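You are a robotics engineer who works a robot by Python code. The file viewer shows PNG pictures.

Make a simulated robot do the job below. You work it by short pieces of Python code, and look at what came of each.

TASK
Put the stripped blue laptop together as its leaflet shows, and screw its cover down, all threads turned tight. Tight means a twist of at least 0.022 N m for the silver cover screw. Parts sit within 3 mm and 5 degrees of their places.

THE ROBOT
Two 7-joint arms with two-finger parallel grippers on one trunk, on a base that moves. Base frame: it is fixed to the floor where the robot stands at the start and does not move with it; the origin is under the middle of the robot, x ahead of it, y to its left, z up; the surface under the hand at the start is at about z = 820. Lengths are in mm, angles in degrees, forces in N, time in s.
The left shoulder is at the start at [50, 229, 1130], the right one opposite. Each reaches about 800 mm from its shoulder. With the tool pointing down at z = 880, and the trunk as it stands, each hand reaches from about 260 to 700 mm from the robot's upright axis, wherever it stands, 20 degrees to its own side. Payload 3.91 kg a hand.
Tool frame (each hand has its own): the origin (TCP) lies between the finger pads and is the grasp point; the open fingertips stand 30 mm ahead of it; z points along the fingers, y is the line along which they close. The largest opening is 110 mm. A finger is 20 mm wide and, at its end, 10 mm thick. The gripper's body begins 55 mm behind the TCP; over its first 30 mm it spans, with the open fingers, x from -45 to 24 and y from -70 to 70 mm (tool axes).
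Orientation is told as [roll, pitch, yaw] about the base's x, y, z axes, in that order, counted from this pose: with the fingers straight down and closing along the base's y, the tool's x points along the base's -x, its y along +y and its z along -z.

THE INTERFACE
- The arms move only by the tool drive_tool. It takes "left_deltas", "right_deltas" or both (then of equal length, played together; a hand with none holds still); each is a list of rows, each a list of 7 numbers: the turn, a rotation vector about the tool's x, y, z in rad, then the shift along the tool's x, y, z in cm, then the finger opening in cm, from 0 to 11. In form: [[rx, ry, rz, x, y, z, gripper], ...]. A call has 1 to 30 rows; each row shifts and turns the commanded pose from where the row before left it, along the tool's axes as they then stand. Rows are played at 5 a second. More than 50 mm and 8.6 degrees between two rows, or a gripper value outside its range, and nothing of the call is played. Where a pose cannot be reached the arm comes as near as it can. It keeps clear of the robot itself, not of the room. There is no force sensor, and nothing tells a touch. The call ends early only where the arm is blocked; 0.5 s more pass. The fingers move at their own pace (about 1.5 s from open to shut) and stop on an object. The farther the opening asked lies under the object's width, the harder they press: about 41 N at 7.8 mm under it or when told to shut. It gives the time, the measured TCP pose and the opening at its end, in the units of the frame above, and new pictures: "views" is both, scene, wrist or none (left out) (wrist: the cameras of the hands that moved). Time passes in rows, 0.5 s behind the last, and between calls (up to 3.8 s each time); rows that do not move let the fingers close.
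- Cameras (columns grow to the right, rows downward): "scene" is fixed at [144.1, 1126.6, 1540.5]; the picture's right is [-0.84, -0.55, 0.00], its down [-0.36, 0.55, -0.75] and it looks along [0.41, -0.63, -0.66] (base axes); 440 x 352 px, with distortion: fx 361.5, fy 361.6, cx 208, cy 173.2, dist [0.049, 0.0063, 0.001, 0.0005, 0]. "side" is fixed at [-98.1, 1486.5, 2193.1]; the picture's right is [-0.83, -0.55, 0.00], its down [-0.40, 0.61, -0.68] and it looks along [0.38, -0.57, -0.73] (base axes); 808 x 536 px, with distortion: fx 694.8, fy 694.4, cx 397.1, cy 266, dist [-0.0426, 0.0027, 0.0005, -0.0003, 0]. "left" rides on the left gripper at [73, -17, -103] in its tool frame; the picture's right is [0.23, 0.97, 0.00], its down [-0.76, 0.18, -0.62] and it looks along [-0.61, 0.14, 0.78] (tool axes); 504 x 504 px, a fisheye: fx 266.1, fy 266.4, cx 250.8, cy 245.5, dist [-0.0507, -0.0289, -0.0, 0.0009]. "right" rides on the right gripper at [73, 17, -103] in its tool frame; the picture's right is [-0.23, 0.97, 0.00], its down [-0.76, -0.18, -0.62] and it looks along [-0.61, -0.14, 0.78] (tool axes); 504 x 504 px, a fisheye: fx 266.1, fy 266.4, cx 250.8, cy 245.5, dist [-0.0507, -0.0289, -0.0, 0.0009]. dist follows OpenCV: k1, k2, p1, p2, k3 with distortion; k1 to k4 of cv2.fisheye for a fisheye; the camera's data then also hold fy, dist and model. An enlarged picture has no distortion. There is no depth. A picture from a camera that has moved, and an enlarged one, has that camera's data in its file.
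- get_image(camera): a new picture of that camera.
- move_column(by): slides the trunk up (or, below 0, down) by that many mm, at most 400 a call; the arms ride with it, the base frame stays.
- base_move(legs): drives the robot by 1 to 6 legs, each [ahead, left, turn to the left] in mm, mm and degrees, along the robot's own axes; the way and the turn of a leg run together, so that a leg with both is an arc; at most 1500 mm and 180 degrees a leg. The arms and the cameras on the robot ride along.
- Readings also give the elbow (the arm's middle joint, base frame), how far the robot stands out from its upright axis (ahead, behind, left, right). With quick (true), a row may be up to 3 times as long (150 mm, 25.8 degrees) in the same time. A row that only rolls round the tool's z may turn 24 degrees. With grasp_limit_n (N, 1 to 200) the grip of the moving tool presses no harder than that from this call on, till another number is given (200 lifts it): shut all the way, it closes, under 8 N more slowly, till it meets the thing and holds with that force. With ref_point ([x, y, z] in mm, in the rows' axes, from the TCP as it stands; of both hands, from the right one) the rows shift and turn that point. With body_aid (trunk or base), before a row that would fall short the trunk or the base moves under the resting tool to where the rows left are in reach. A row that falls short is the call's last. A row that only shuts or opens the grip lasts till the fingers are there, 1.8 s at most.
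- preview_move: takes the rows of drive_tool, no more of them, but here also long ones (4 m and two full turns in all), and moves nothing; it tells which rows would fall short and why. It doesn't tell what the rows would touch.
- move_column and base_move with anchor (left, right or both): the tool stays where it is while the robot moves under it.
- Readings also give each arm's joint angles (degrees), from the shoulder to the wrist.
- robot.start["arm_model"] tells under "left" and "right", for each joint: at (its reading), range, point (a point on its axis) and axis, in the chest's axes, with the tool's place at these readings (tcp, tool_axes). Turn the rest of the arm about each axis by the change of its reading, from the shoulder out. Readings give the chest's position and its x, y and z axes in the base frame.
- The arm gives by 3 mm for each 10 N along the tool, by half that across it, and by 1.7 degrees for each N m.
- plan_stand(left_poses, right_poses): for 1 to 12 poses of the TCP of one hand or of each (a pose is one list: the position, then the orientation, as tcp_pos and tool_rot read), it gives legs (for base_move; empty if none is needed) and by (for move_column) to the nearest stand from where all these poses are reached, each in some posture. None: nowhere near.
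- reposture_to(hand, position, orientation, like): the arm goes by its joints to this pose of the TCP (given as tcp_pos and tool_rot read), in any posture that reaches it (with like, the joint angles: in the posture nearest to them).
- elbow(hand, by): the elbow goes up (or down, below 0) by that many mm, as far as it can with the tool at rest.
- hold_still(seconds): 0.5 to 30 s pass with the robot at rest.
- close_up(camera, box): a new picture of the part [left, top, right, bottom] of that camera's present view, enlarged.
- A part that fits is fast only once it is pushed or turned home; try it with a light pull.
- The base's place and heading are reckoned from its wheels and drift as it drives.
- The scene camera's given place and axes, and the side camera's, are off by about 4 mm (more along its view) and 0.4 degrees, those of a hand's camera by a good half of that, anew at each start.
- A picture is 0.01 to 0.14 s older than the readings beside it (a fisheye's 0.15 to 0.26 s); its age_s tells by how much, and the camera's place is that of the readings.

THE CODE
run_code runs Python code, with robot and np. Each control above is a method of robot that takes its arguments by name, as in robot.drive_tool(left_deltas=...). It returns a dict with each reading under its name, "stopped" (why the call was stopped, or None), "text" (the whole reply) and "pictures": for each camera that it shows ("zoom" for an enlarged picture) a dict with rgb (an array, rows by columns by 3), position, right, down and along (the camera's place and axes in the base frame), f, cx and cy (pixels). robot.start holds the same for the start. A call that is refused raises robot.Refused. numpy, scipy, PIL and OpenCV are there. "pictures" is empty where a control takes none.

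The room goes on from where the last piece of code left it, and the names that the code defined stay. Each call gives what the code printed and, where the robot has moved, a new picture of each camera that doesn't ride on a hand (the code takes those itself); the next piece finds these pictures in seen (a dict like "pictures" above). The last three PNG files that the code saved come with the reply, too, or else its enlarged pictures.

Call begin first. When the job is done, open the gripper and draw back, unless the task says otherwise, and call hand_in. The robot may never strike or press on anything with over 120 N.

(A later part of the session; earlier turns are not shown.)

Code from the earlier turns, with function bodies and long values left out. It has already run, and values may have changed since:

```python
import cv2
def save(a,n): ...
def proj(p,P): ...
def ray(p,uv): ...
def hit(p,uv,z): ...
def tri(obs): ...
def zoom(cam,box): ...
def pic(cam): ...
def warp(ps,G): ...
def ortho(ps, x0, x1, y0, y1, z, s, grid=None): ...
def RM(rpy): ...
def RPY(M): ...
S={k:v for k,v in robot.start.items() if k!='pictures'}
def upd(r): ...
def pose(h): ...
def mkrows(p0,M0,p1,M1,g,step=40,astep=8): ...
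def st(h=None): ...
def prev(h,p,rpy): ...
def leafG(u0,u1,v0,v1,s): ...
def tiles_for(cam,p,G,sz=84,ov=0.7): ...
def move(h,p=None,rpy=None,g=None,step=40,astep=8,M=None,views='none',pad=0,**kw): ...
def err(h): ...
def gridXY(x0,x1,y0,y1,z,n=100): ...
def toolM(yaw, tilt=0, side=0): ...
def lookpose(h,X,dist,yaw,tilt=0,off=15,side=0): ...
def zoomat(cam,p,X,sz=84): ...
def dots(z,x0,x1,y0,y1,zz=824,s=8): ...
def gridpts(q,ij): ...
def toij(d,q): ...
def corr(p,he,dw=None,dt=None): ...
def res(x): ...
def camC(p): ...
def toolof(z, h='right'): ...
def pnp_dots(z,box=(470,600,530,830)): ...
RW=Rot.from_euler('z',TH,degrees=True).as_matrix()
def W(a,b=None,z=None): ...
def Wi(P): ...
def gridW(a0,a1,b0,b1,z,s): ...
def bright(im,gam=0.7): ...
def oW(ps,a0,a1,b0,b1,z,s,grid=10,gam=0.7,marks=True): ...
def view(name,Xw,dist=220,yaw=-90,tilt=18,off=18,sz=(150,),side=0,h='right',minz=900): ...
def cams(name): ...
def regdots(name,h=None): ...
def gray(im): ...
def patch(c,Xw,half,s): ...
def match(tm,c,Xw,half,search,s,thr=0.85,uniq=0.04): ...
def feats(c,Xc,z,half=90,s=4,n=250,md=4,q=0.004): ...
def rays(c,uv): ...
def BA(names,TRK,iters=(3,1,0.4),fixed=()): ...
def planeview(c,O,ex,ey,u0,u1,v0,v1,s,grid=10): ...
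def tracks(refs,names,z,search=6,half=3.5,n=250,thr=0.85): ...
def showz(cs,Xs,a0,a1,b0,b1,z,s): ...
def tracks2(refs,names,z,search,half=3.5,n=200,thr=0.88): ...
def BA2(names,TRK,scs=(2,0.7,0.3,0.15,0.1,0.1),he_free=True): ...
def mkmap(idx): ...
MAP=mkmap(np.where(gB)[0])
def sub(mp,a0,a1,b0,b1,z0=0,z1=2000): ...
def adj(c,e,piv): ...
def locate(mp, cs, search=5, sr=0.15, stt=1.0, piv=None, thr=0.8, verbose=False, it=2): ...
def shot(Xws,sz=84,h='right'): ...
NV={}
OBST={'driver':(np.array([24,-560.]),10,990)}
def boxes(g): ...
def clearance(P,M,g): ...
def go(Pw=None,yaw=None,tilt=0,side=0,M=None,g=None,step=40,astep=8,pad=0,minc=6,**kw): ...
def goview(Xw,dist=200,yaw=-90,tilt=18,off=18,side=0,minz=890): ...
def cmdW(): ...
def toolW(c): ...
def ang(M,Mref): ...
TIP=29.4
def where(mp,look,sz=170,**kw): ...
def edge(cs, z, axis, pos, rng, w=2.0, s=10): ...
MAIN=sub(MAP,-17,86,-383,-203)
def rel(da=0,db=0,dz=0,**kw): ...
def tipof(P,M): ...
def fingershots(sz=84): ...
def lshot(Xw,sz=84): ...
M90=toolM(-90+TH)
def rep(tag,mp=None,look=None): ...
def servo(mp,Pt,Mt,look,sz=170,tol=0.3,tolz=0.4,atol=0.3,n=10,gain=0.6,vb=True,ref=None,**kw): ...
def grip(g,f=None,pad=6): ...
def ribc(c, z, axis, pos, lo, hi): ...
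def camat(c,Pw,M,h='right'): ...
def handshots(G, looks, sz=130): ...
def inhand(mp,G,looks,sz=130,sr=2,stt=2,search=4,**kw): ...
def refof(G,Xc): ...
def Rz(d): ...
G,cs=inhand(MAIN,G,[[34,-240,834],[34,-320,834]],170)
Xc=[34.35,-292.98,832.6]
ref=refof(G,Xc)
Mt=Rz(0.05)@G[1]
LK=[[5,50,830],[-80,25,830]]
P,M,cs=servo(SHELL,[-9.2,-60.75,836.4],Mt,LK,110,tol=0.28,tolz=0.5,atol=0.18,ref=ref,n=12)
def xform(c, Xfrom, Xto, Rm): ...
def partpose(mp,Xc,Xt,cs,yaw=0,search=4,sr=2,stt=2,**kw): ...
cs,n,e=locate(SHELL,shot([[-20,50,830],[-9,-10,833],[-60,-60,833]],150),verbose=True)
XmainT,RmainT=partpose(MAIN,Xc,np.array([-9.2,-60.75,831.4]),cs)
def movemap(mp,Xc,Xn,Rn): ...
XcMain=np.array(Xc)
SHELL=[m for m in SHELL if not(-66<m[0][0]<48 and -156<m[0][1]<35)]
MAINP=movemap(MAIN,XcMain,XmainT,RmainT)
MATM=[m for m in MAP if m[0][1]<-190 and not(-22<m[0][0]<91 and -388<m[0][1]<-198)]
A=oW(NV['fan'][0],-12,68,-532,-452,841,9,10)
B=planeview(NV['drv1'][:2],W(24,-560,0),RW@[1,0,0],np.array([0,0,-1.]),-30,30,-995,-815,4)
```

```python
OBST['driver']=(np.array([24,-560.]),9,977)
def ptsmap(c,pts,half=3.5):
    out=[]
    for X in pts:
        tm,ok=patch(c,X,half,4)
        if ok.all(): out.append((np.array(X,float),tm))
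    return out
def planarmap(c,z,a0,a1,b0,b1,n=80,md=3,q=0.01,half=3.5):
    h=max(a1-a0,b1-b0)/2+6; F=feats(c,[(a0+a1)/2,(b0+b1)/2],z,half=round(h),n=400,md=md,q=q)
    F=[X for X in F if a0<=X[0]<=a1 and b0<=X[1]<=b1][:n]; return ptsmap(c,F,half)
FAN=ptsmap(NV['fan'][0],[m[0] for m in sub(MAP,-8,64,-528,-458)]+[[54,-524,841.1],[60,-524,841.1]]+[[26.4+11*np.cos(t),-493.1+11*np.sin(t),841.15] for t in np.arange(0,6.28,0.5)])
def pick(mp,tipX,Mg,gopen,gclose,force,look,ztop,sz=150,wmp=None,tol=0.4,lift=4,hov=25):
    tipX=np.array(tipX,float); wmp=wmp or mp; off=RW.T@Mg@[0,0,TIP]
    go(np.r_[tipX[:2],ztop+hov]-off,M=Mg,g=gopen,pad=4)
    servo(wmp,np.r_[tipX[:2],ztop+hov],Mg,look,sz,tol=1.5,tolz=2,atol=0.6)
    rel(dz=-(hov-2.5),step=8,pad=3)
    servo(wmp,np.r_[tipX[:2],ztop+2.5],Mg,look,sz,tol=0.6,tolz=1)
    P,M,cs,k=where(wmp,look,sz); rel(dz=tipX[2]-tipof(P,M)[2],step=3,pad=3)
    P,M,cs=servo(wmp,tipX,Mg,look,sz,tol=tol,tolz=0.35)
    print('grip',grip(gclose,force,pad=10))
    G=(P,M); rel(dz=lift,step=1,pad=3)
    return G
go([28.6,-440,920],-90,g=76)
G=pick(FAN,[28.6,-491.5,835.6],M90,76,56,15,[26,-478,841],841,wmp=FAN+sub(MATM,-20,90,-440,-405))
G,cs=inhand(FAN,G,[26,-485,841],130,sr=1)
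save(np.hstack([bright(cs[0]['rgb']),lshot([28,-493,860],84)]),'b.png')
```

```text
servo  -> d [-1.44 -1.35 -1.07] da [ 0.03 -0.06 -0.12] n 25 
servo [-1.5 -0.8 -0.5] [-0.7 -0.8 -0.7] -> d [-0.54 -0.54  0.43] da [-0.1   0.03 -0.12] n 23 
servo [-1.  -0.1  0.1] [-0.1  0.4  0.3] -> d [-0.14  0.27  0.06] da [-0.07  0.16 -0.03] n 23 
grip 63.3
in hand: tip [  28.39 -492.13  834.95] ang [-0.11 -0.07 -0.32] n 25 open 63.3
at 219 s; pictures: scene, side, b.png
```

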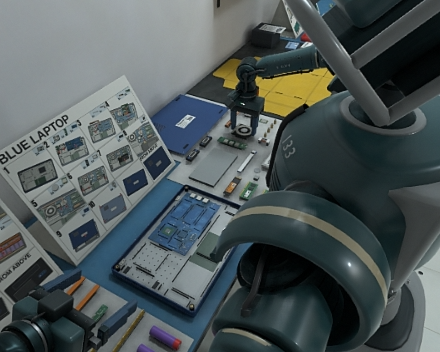

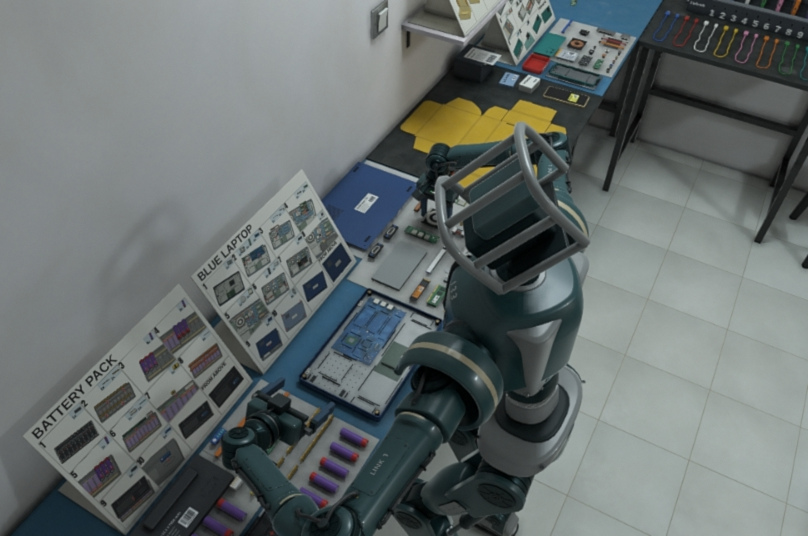

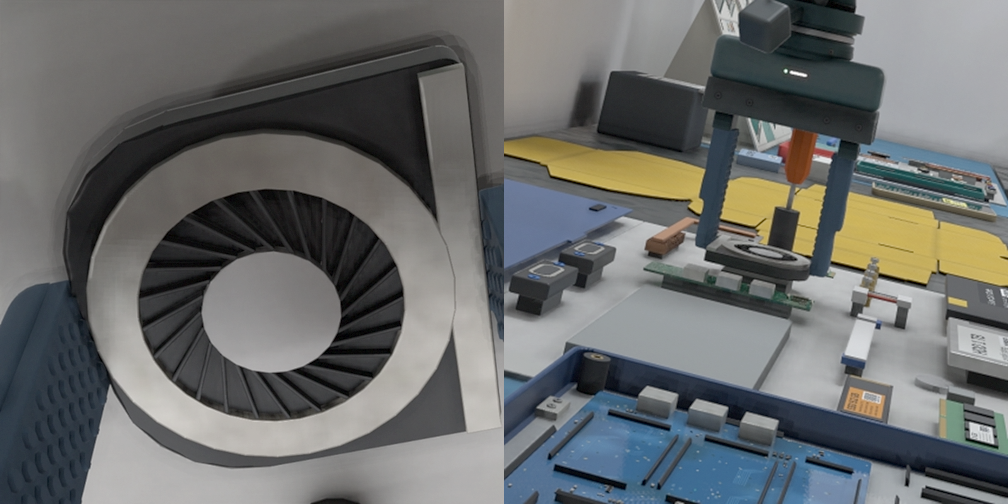

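```python
def carry(G,Xc,Xt,yaw=0,h=40,lift=45,step=20):
    ref=refof(G,Xc); Mt=Rz(yaw)@G[1]
    if lift: rel(dz=lift,step=8)
    T=np.array(Xt,float)+[0,0,h]-RW.T@Mt@ref
    go([T[0],T[1],max(T[2],cmdW()[2])],M=Mt,step=step,astep=6); go(T,step=10,pad=3); return ref,Mt
def lower(mp,Xt,Mt,ref,look,sz,hs=(2.8,),tol=0.3,hfinal=0.3,atol=0.25):
    Xt=np.array(Xt,float)
    P,M,cs,k=where(mp,look,sz); h=(P+RW.T@M@ref)[2]-Xt[2]
    servo(mp,Xt+[0,0,h],Mt,look,sz,tol=0.9,tolz=2,atol=0.4,ref=ref)
    for hh in hs:
        rel(dz=hh+1.5-h,step=5,pad=3); h=hh+1.5
        P,M,cs=servo(mp,Xt+[0,0,hh],Mt,look,sz,tol=tol,tolz=0.5,ref=ref,atol=atol,n=12); h=(P+RW.T@M@ref)[2]-Xt[2]
    if hfinal is not None:
        rel(dz=hfinal-h,step=1.5,pad=3); P,M,cs,k=where(mp,look,sz); print('final off',(P+RW.T@M@ref-Xt).round(2),ang(M,Mt).round(2))
    return P,M,cs
XcF=np.array([28.6,-493.1,832.6]); XtF=np.array([6.8,71.1,829.8])
rel(db=15,dz=10,step=5)
ref,Mt=carry(G,XcF,XtF,lift=35,h=30)
G,_=inhand(FAN,G,[26,-485,841],130,sr=1); ref=refof(G,XcF); Mt=G[1]
LK=[[0,122,830],[-50,80,830]]
P,M,cs=lower(SHELL+MAINP,XtF,Mt,ref,LK,110,hs=(3,))
G2,c2=inhand(FAN,G,[26,-485,841],130,sr=1)
save(np.hstack([bright(c2[0]['rgb']),lshot([7,71,835],84)]),'b.png')
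```

```text
in hand: tip [  28.4  -492.14  834.98] ang [-0.01 -0.04  0.05] n 24 open 63.3
servo [ 1.2 -0.8  0. ] [-0.1 -0.5  0.2] -> d [0.89 0.06 0.47] da [-0.18  0.02  0.14] n 41 
servo [ 0.1 -0.5 -1.7] [-0.1 -0.5 -0.8] [ 0.4  0.9 -0.6] [-0.2  0.1  0.4] [-0.4  0.2  0.8] -> d [-0.29  0.26 -0.08] da [-0.15  0.08  0.09] n 27 
final off [0.06 0.35 0.13] [ 0.15  0.07 -0.08]
in hand: tip [  28.36 -492.23  834.84] ang [-0.17  0.11  0.04] n 23 open 63.3
at 239 s; pictures: scene, side, b.png
```

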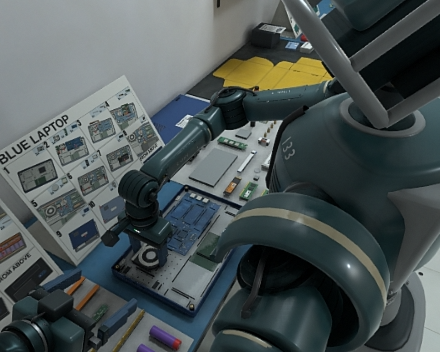

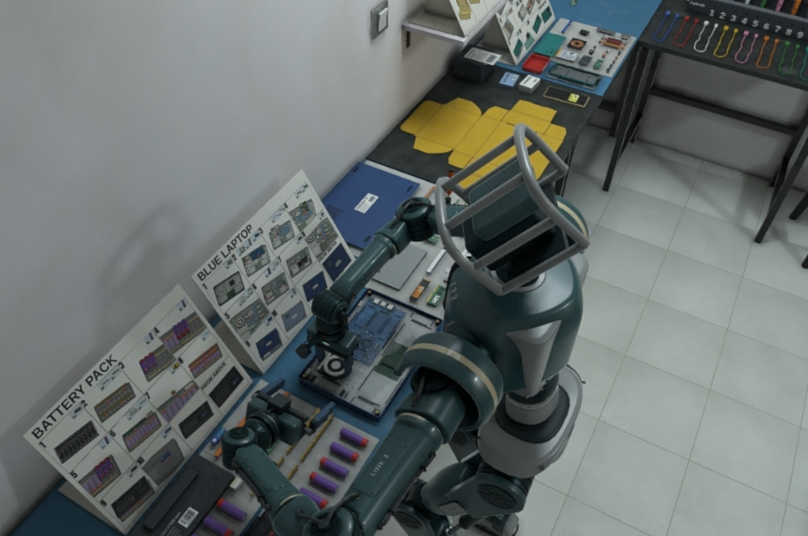

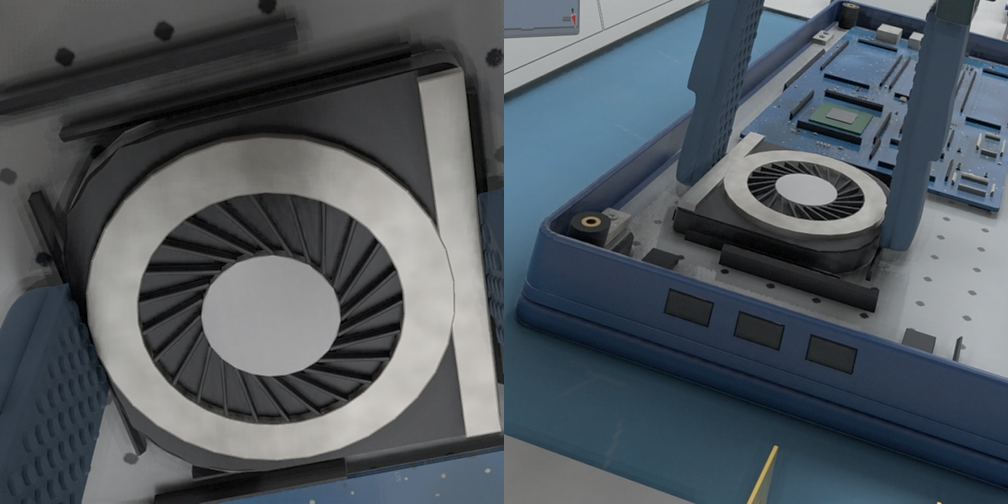

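```python
def check(mp,Xc,Xt,wmp,looks,sz=110,yaw=0,**kw):
    cs,n,e=locate(wmp,shot(looks,sz),verbose=True); return partpose(mp,np.array(Xc,float),np.array(Xt,float),cs,yaw,**kw)+(cs,)
grip(70); rel(dz=40,step=6)
goview([7,60,835],220,tilt=14,off=18); move('right',pad=2)
XfT,RfT,cs=check(FAN,XcF,XtF,SHELL+MAINP,[[7,71,838],[-40,60,830],[0,10,833]],sr=0.5)
A=oW(cs[0],-35,48,30,112,838.3,6,10)
SHELL=[m for m in SHELL if not(-29<m[0][0]<43 and 35<m[0][1]<107)]
io=NV['io'][:2]
print('io a',edge(io,834.2,0,86.3,(-435,-411)),edge(io,834.2,0,-13.6,(-420,-411)),'b',[edge(io,834.2,1,-437,r) for r in[(-10,10),(65,84)]],[edge(io,834.2,1,-409,r,0.8) for r in[(-10,5),(68,84)]])
print('ports',edge(io,840,0,62.5,(-421,-411)),edge(io,840,0,9.5,(-421,-411)))
IO=sub(MAP,-14,87,-438,-408); print(len(IO))
go([36,-380,930],-90,g=60)
G=pick(IO,[36.2,-420.5,836.3],M90,60,46,12,[36,-423,835],840,sz=190)
G,cs=inhand(IO,G,[[10,-423,835],[60,-423,835]],110,sr=1)
save(np.hstack([np.pad(A,((0,504-A.shape[0]),(0,0),(0,0))),bright(cs[0]['rgb']),lshot([36,-423,850],84)]),'b.png')
```

```text
locate n 168 of 190 med 0.088 e [ 0.1   0.03  0.16 -1.54 -0.93  0.28]
part at [  6.97  71.3  830.08] off [0.17 0.2  0.28] ang [-0.19 -0.18 -0.11] n 50
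io a 86.45 -13.62 b [np.float64(-436.92), np.float64(-437.04)] [np.float64(-409.21), np.float64(-408.98)]
ports 62.87 9.95
30
servo [-2.6 -1.   0.8] -> d [-0.97 -0.05  0.95] da [-0.09 -0.11 -0.24] n 7 
servo  -> d [ 0.48 -0.55  0.17] da [-0.15 -0.1  -0.25] n 4 
servo [ 0.5 -0.6 -0.2] [0.  0.5 0.1] -> d [-0.01  0.22 -0.08] da [-0.2   0.01  0.2 ] n 6 
grip 52.2
in hand: tip [  36.36 -420.86  836.29] ang [-0.24 -0.44 -0.14] n 3 open 52.2
at 257 s; pictures: scene, side, b.png
```

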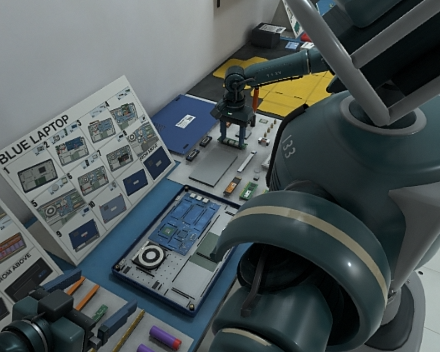

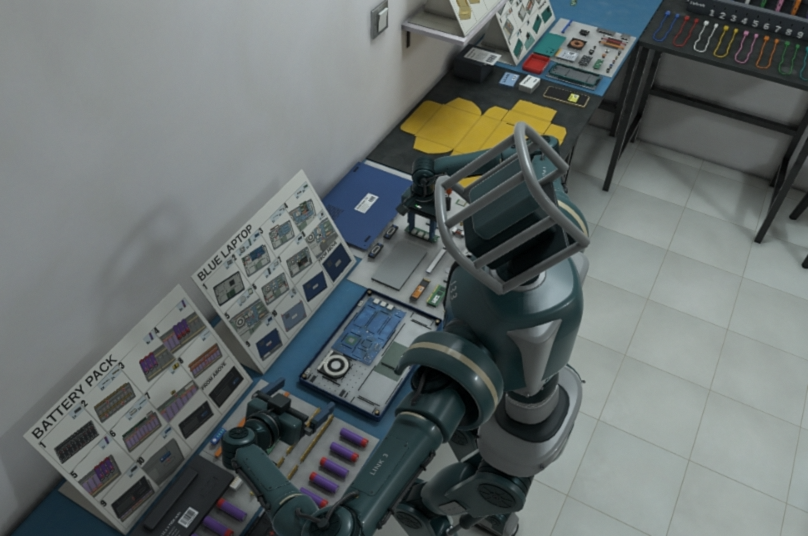

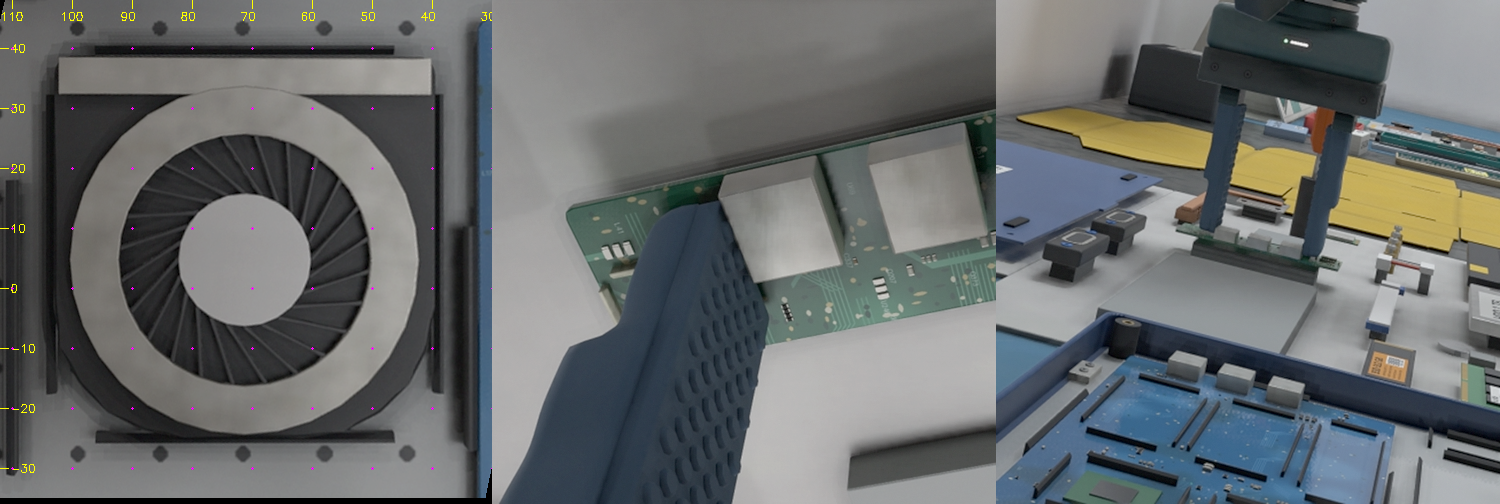

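```python
def pm(cs,z,a0,a1,b0,b1,excl=(),half=2,md=2,n=120,q=0.01):
    out=[]
    for c in (cs if isinstance(cs,list) else [cs]):
        for m in planarmap(c,z,a0,a1,b0,b1,n=400,md=md,q=q,half=half):
            X=m[0]
            if any(e[0]<X[0]<e[1] and e[2]<X[1]<e[3] for e in excl) or any(np.linalg.norm(X-o[0])<md for o in out): continue
            out.append(m)
    return out[:n]
IO=pm(io,834.2,-12,85,-435.5,-410.5,excl=[(7,66,-426,-400),(-15,4,-433,-416)]); print(len(IO))
G,cs=inhand(IO,G,[[15,-423,835],[55,-423,835]],110,sr=1,verbose=True)
XcI=np.array([36.4,-423.0,832.6]); XtI=np.array([-7.2,126.3,831.4])
ref,Mt=carry(G,XcI,XtI,lift=40,h=25)
G,cs=inhand(IO,G,[[15,-423,835],[55,-423,835]],110,sr=1); ref=refof(G,XcI); Mt=G[1]
FANP=movemap(FAN,XcF,XfT,RfT)
P,M,cs,k=where(SHELL+MAINP,[[-45,95,830],[25,110,830],[-85,120,830]],110,verbose=True); print(P+RW.T@M@ref-XtI)
save(np.hstack([bright(c['rgb']) for c in cs]),'a.png'); save(np.hstack([bright(pic('right')['rgb']),lshot([-7,126,850],110)]),'b.png')
```

```text
97
locate n 32 of 40 med 0.034 e [-0.63  0.33  0.11 -0.03 -0.03 -0.5 ]
in hand: tip [  36.32 -420.89  835.79] ang [-0.61  0.37  0.11] n 32 open 52.2
in hand: tip [  36.36 -420.87  835.76] ang [-0.4   0.16 -0.16] n 27 open 52.2
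locate n 21 of 27 med 0.016 e [-0.04 -0.02  0.01  0.72  0.71  0.77]
[-2.45  -0.321 25.569]
at 266 s; pictures: scene, side, a.png, b.png
```

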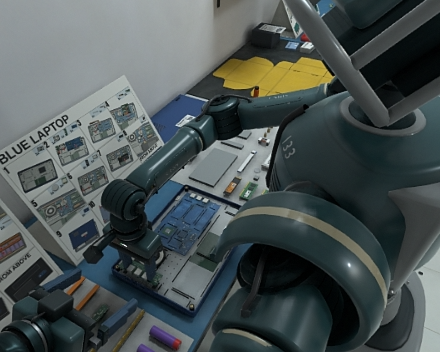

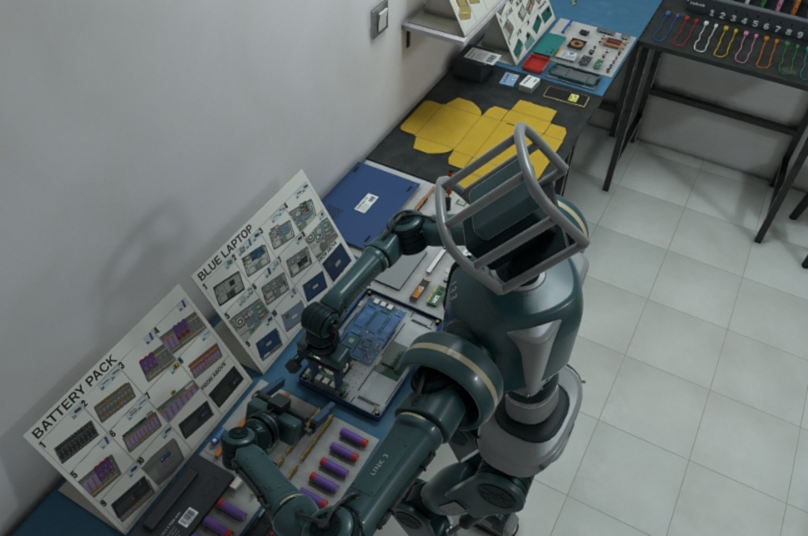

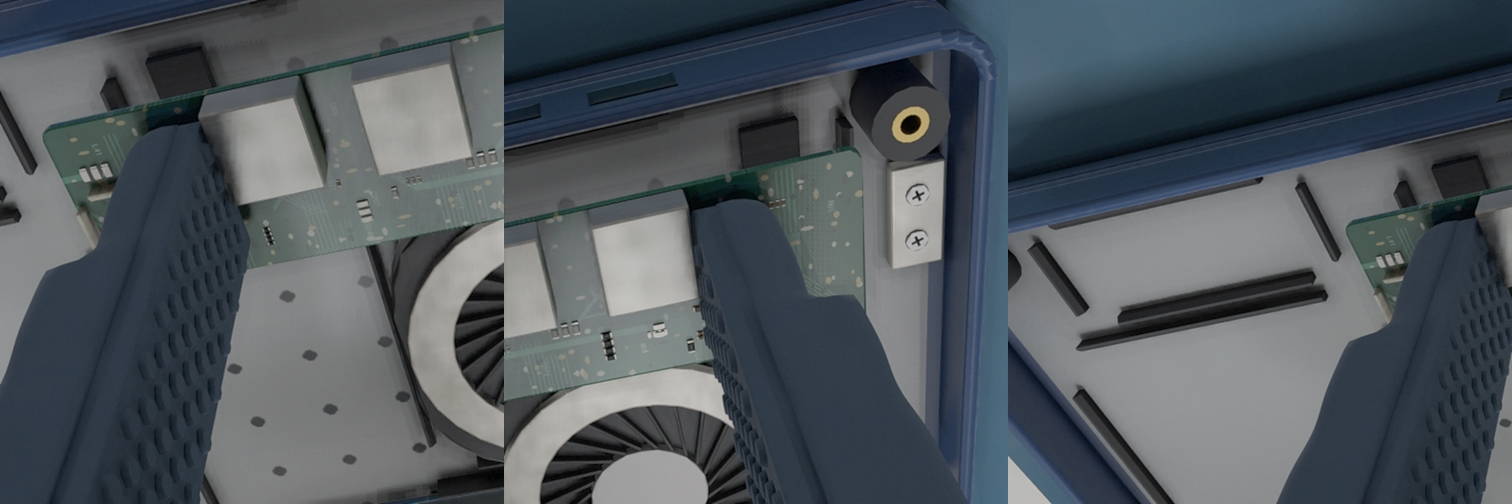

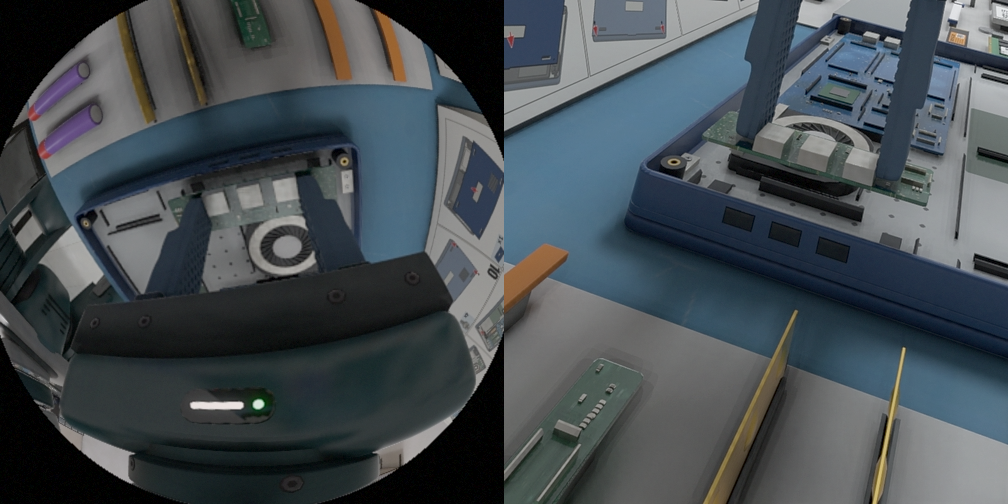

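```python
LK=[[-42,75,830],[-90,115,830],[10,85,838]]
P,M,cs=lower(SHELL+MAINP+FANP,XtI,Mt,ref,LK,100,hs=(14,2.8),tol=0.35)
G2,c2=inhand(IO,G,[[15,-423,835],[55,-423,835]],110,sr=1)
save(np.hstack([bright(c2[0]['rgb']),bright(c2[1]['rgb']),lshot([-7,126,835],84)]),'b.png')
```

```text
servo [ 2.5  0.4 -0. ] -> d [ 0.18 -0.88 -0.11] da [ 0.16 -0.04  0.1 ] n 37 
servo [ 0.3 -0.3 -0.8] [ 0.4 -0.6 -0.9] [-0.1  0.5  0.4] [-0.6 -0.4  0. ] [-0.1 -1.1 -0. ] [0.3 0.5 0.2] [-0.6 -0.1  0.4] [0.2 0.5 0.2] [0.5 0.6 0.6] [0.5 0.4 0.5] [-0.5 -0.1 -0.6] [-0.4 -0.1 -0.6] -> d [ 0.81 -0.42  0.52] da [-0.13 -0.32 -0.4 ] n 38 NOT CONVERGED
servo [ 0.3 -0.6 -2.2] [-0.3  0.5 -0.1] [-0.2  0.5 -0. ] -> d [-0.19  0.29 -0.3 ] da [ 0.24 -0.07  0.13] n 32 
final off [-0.11 -0.36  1.29] [-0.19 -0.17 -0.  ]
in hand: tip [  36.36 -420.88  835.73] ang [-0.12  0.05 -0.03] n 23 open 52.2
at 284 s; pictures: scene, side, b.png
```

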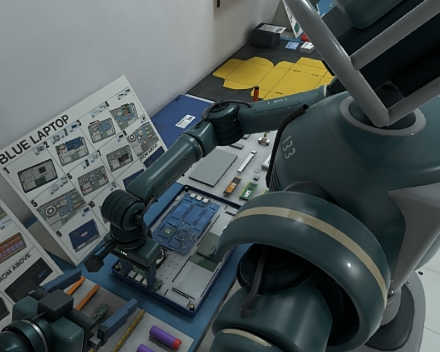

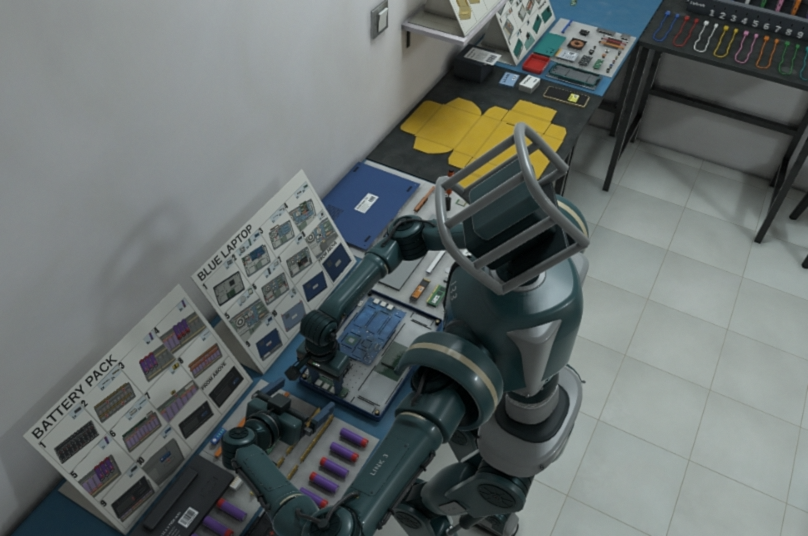

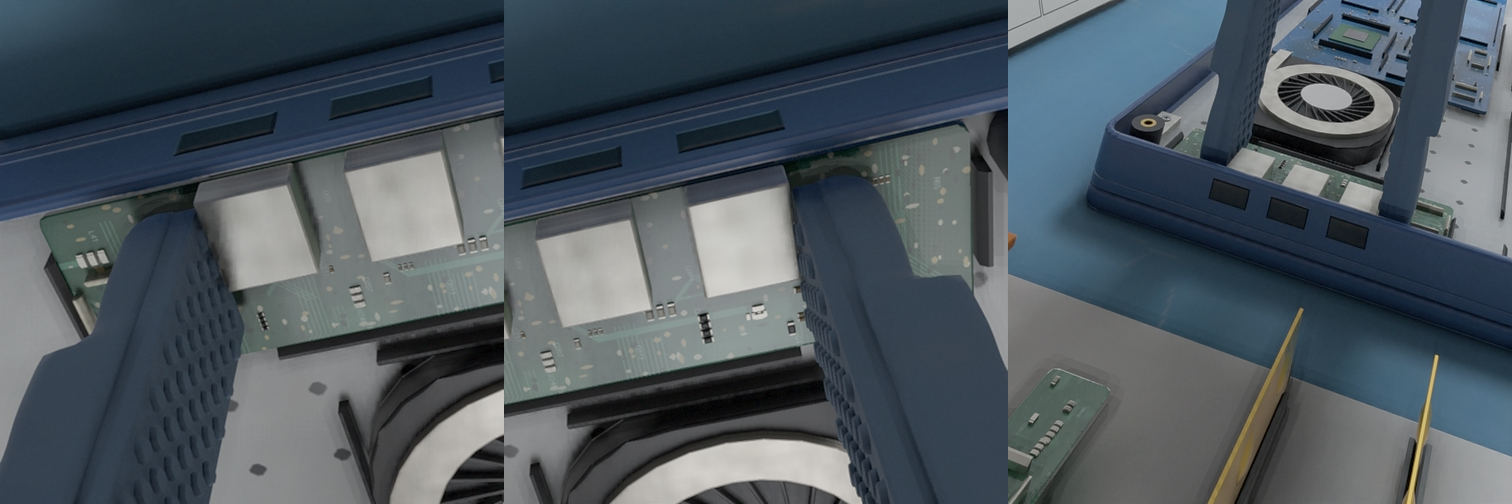

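```python
rel(dz=-0.6,pad=3); P,M,cs,k=where(SHELL+MAINP+FANP,LK,100); print(P+RW.T@M@ref-XtI)
grip(57); rel(dz=40,step=6)
goview([-10,105,835],210,tilt=20,off=20); move('right',pad=2)
XiT,RiT,cs=check(IO,XcI,XtI,SHELL+MAINP+FANP,[[-35,120,833],[20,120,833],[-40,60,830]],sz=100,sr=0.5)
A=oW(cs[:2],-70,60,90,150,833,6,10)
save(A,'a.png')
SHELL=[m for m in SHELL if not(-60<m[0][0]<46 and 108<m[0][1]<143)]
IOP=movemap(IO,XcI,XiT,RiT)
MATM=[m for m in MATM if not(-16<m[0][0]<90 and -528<m[0][1]<-405)]
go([-46,-300,950],-90)
goview([-46,-358,837],200); NV['rib0'],n,e=locate(MATM,shot([[-46,-325,837],[-46,-392,837],[-110,-400,840],[-60,-260,835]],[90,90,110,110]),verbose=True)
go([-46,-300,960],-90); goview([-46,-358,832],200,yaw=-180,tilt=-32,off=22); NV['rib1'],n,e=locate(MATM,shot([[-46,-325,837],[-46,-392,837],[-110,-400,840],[-60,-260,835]],[90,90,110,110]),verbose=True)
A=oW(NV['rib0'][:2],-62,-30,-425,-292,837,9,10)
B=planeview(NV['rib1'][:2],W(-40.5,0,0),RW@[0,-1,0],np.array([0,0,-1.]),292,425,-850,-815,9,5)
save(np.vstack([A,B]),'b.png')
```

```text
[ 0.23  -0.195  0.965]
locate n 53 of 57 med 0.036 e [ 0.02  0.14  0.03 -0.89 -0.3  -0.83]
part at [ -7.03 126.08 831.93] off [ 0.17 -0.22  0.53] ang [ 0.2   0.15 -0.08] n 119
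locate n 154 of 183 med 0.032 e [ 0.09 -0.12 -0.14 -0.32  0.01  0.13]
locate n 135 of 153 med 0.023 e [ 0.16 -0.13  0.27 -0.44  1.36  0.22]
at 298 s; pictures: scene, side, a.png, b.png
```

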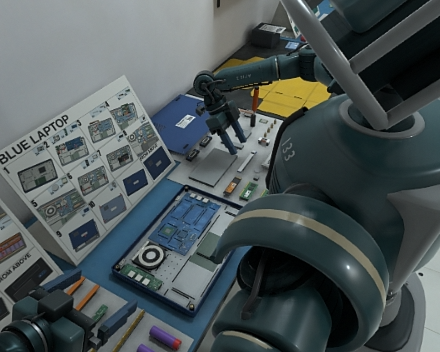

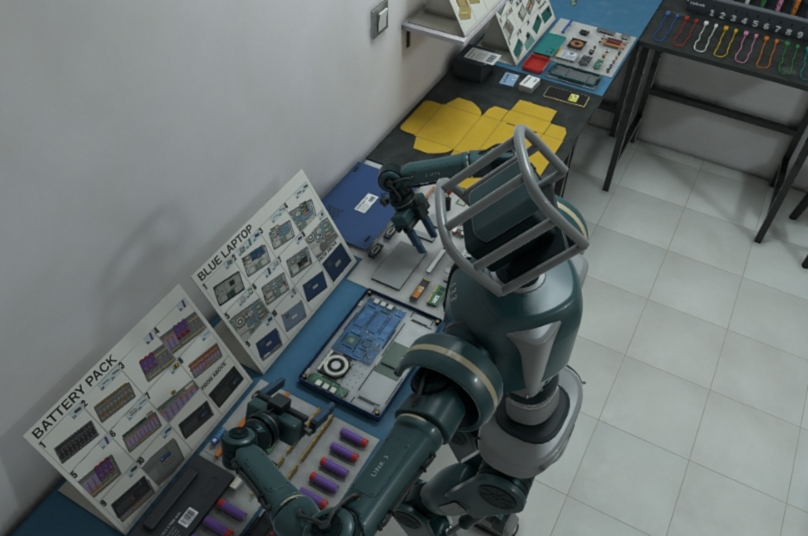

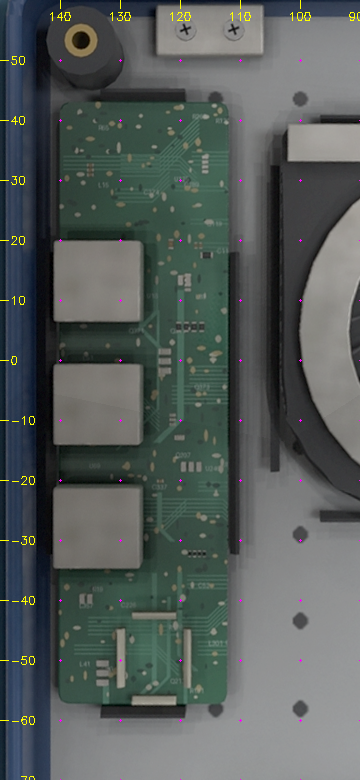

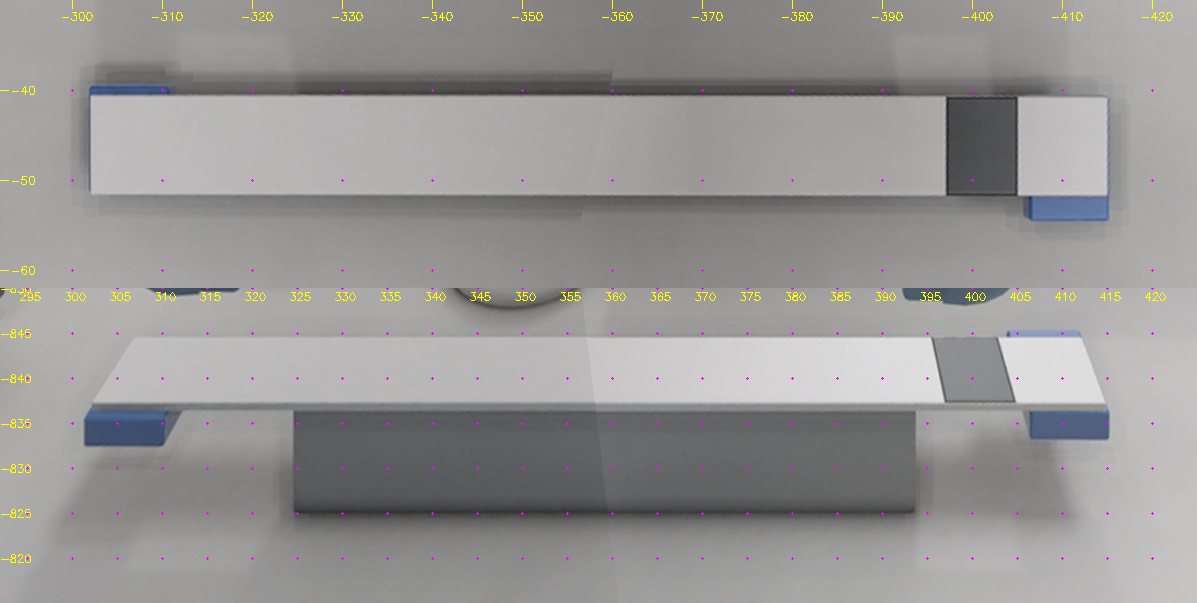

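```python
rb=NV['rib0'][:2]
def ribedges(c):
    return dict(top=[edge(c,837.2,0,-40.5,r,1.2) for r in[(-322,-314),(-345,-335)]],bot=[edge(c,837.2,0,-51.6,r,1.2) for r in[(-322,-304),(-345,-335)]],end=edge(c,837.2,1,-302,(-50,-42),1.5))
print(ribedges(rb),edge(rb,837.2,0,-40.5,(-395,-380),1.2),edge(rb,837.2,0,-51.6,(-395,-380),1.2),edge(rb,837.2,1,-415,(-50,-42)))
go([-46,-330,950],-90,g=22)
LK=[[-70,-262,835],[-110,-385,840]]
G=pick(MATM,[-46.05,-358.6,833.4],M90,22,6,8,LK,837.2,sz=110)
cs=handshots(G,[[-46,-322,837]],110); print(ribedges(cs),S['right_opening'])
save(np.hstack([oW(cs,-70,-14,-350,-294,837.2,9,10),bright(pic('right')['rgb']),lshot([-46,-358,845],84)]),'b.png')
```

```text
{'top': [np.float64(-40.54), np.float64(-40.55)], 'bot': [np.float64(-51.53), np.float64(-51.57)], 'end': np.float64(-302.08)} -40.6 -51.64 -414.92
servo [-1.9  1.6  1.1] -> d [ 0.29 -0.31 -0.44] da [-0.09 -0.15  0.06] n 163 
servo [ 1.3 -0.6 -0.4] -> d [-0.18 -0.23  0.6 ] da [-0.08 -0.16 -0.05] n 142 
servo [ 0.9  0.2 -1. ] [-0.7  0.9 -0.2] -> d [-0.   -0.37 -0.12] da [-0.08 -0.18 -0.06] n 128 
grip 10.1
{'top': [np.float64(-40.46), np.float64(-40.44)], 'bot': [np.float64(-51.53), np.float64(-51.51)], 'end': np.float64(-301.65)} 10.1
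at 314 s; pictures: scene, side, b.png
```

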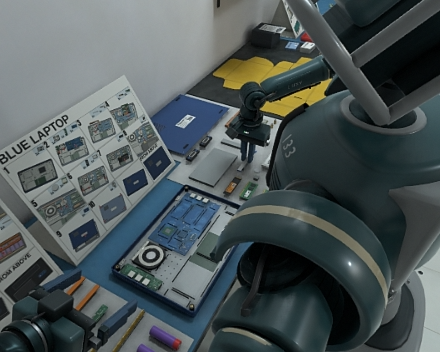

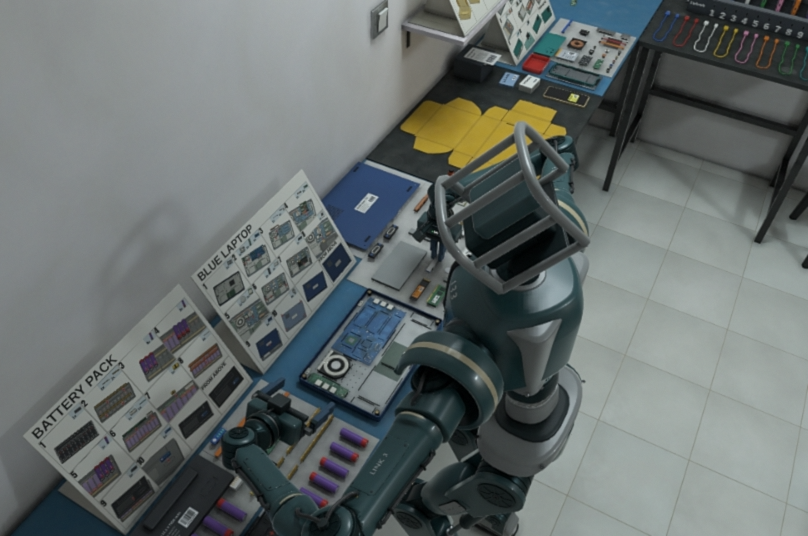

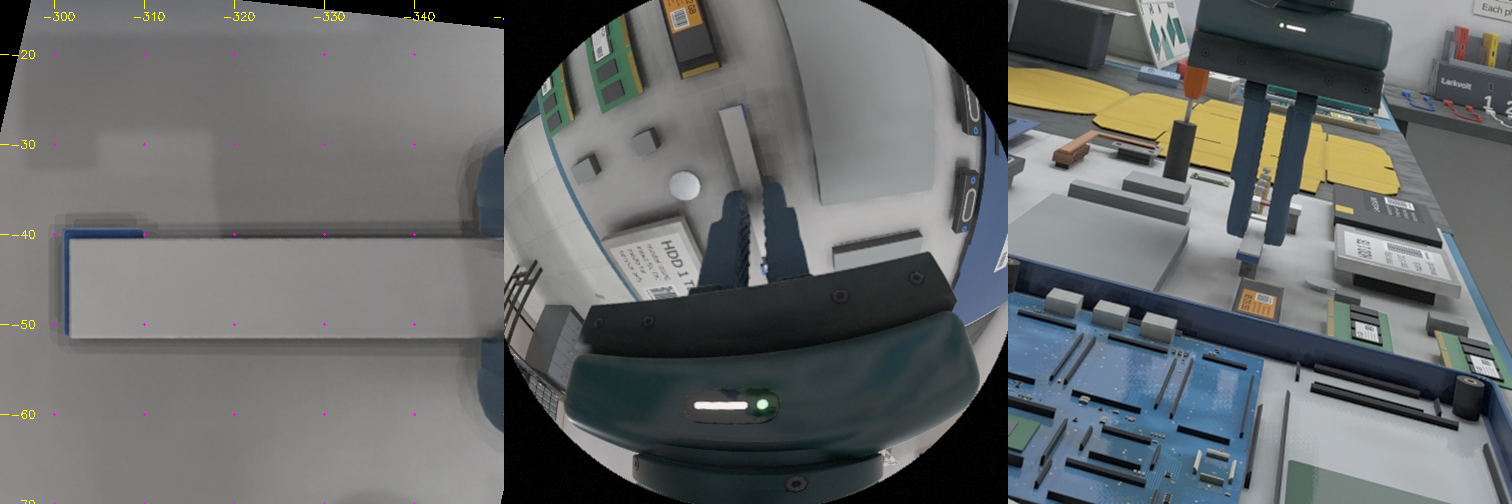

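```python
G=(G[0]-[0.07,0.35,0],G[1])
XcR=np.array([-46.55,-358.45,833.3]); XtR=np.array([-50.3,71.7,833.1])
ref,Mt=carry(G,XcR,XtR,yaw=0.2,lift=40,h=20)
cs=handshots(G,[[-46,-322,837]],110); print(ribedges(cs),S['right_opening'])
WM=SHELL+MAINP+FANP+IOP
LK=[[-25,112,833],[-90,105,830],[-10,25,833]]
P,M,cs=lower(WM,XtR,Mt,ref,LK,100,hs=(3.0,),tol=0.3,hfinal=None)
c=shot([[-50,120,834]],84); c=[camat(c[0],P,M)]
save(np.hstack([oW(c,-70,-30,95,145,836,12.6,5),lshot([-50,80,835],84),bright(zoomat('scene',pic('scene'),W(-50,60,835),74)['rgb'][:,:]).repeat(1,0)[np.clip(np.arange(504),0,350)]]),'b.png')
```

```text
{'top': [np.float64(-40.57), np.float64(-40.52)], 'bot': [np.float64(-51.65), np.float64(-51.52)], 'end': np.float64(-301.96)} 10.1
servo [ 2.5  1.3 -0. ] -> d [ 0.37 -0.22 -0.12] da [ 0.09 -0.01 -0.38] n 69 
servo [ 0.6 -0.8 -1.6] [ 0.5 -0.7 -0.2] -> d [ 0.16  0.16 -0.04] da [ 0.1  -0.07  0.13] n 56
at 325 s; pictures: scene, side, b.png
```

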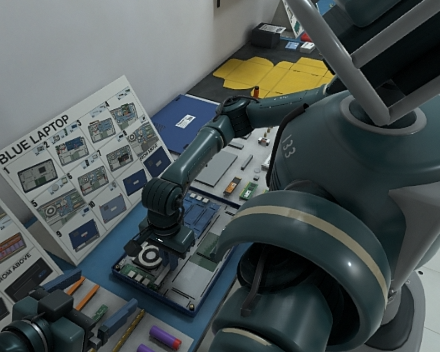

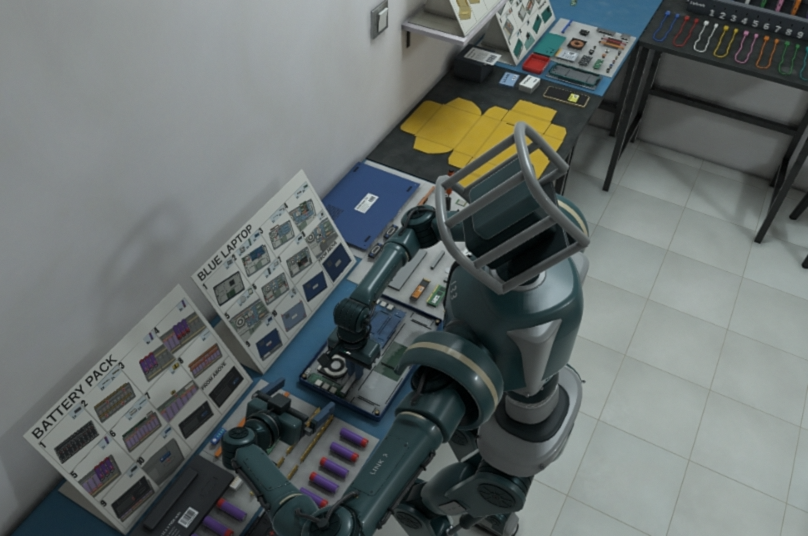

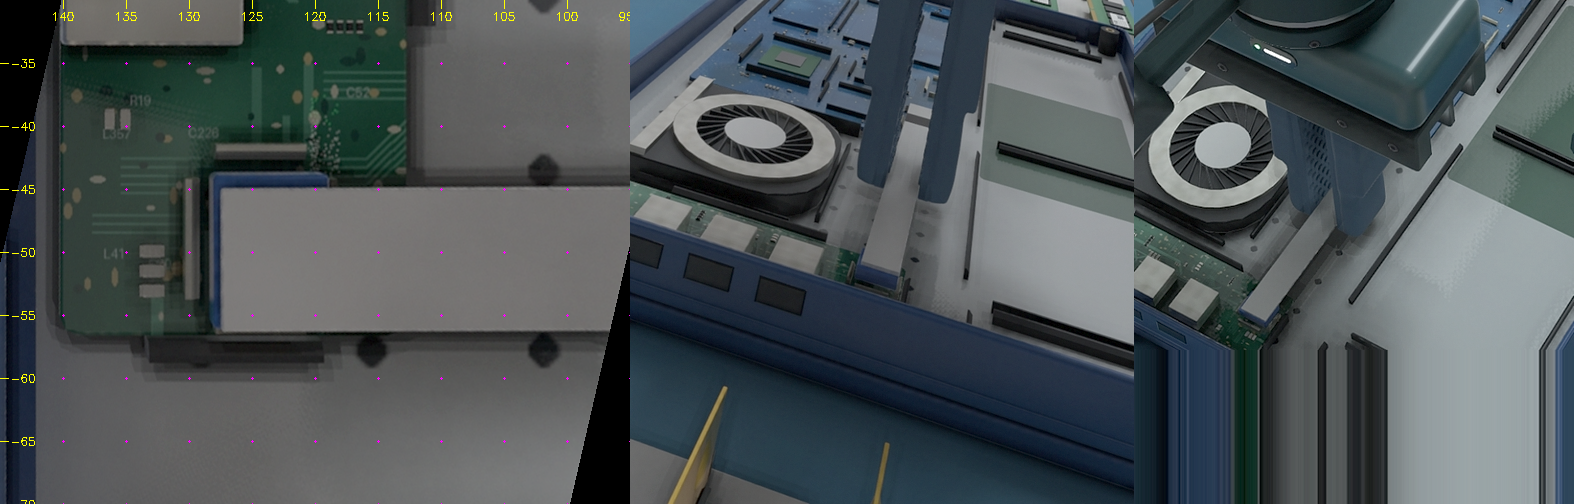

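```python
XtR=np.array([-50.25,71.9,833.1])
P,M,cs=servo(WM,XtR+[0,0,2.6],Mt,LK,100,tol=0.3,tolz=0.5,ref=ref,atol=0.25)
h=(P+RW.T@M@ref-XtR)[2]; rel(dz=-h,step=1,pad=3); P,M,cs,k=where(WM,LK,100); print((P+RW.T@M@ref-XtR).round(2),ang(M,Mt))
c=shot([[-50,120,834]],84); c=[camat(c[0],P,M)]
print(ribedges(handshots(G,[[-46,-322,837]],110)))
save(np.hstack([oW(c,-70,-30,95,145,835,12.6,5),lshot([-50,80,835],84)]),'b.png')
```

```text
servo [ 0.2  0.4 -0.5] [ 0.4 -0.4  0. ] [-0.1  0.4  0.1] [ 0.4 -0.4  0. ] [-0.9 -0.1 -0.1] [-0.1  0.5  0.2] [0.5 0.3 0. ] [0.2 0.4 0.1] [0.2 0.4 0.1] [-0.2 -0.   0. ] -> d [-0.24  0.21  0.22] da [-0.15 -0.03 -0.03] n 52 NOT CONVERGED
[0.11 0.22 0.94] [-0.061  0.069  0.037]
{'top': [np.float64(-40.58), np.float64(-40.56)], 'bot': [np.float64(-51.66), np.float64(-51.62)], 'end': np.float64(-300.57)}
at 336 s; pictures: scene, side, b.png
```

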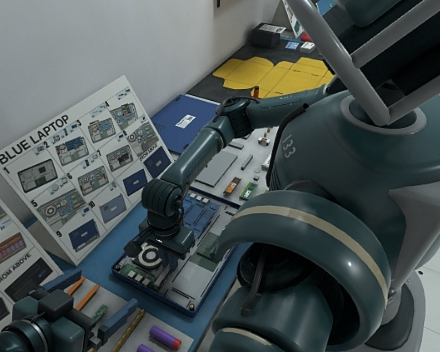

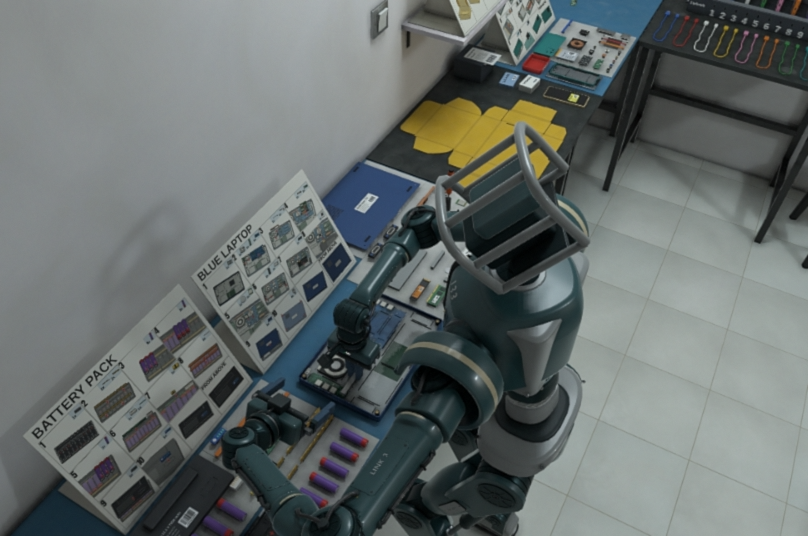

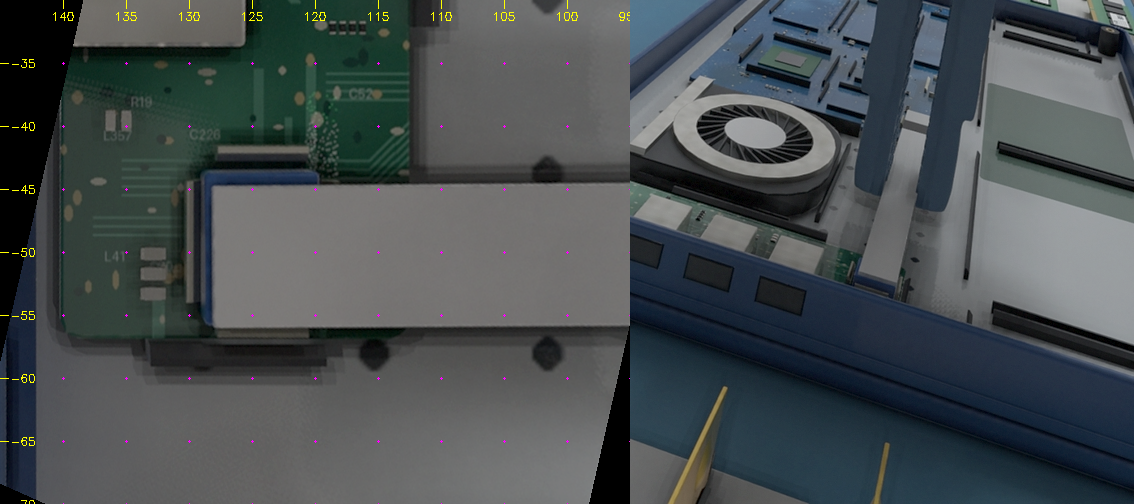

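```python
for i in range(3):
    rel(dz=-0.7,pad=3); P,M,cs,k=where(WM,LK,100); o=P+RW.T@M@ref-XtR; print(o.round(2),ang(M,Mt).round(2))
    if o[2]<-0.1: break
c=shot([[-50,120,834]],84); c=[camat(c[0],P,M)]
print(ribedges(handshots(G,[[-46,-322,837]],110)))
save(np.hstack([oW(c,-70,-30,95,145,835,12.6,5),lshot([-50,80,835],84)]),'b.png')
```

```text
[0.09 0.22 0.93] [-0.06  0.05  0.06]
[0.09 0.22 0.93] [-0.05  0.07  0.06]
[0.09 0.22 0.9 ] [-0.03  0.03  0.05]
{'top': [np.float64(-40.58), np.float64(-40.56)], 'bot': [np.float64(-51.66), np.float64(-51.62)], 'end': np.float64(-300.57)}
at 338 s; pictures: scene, side, b.png
```

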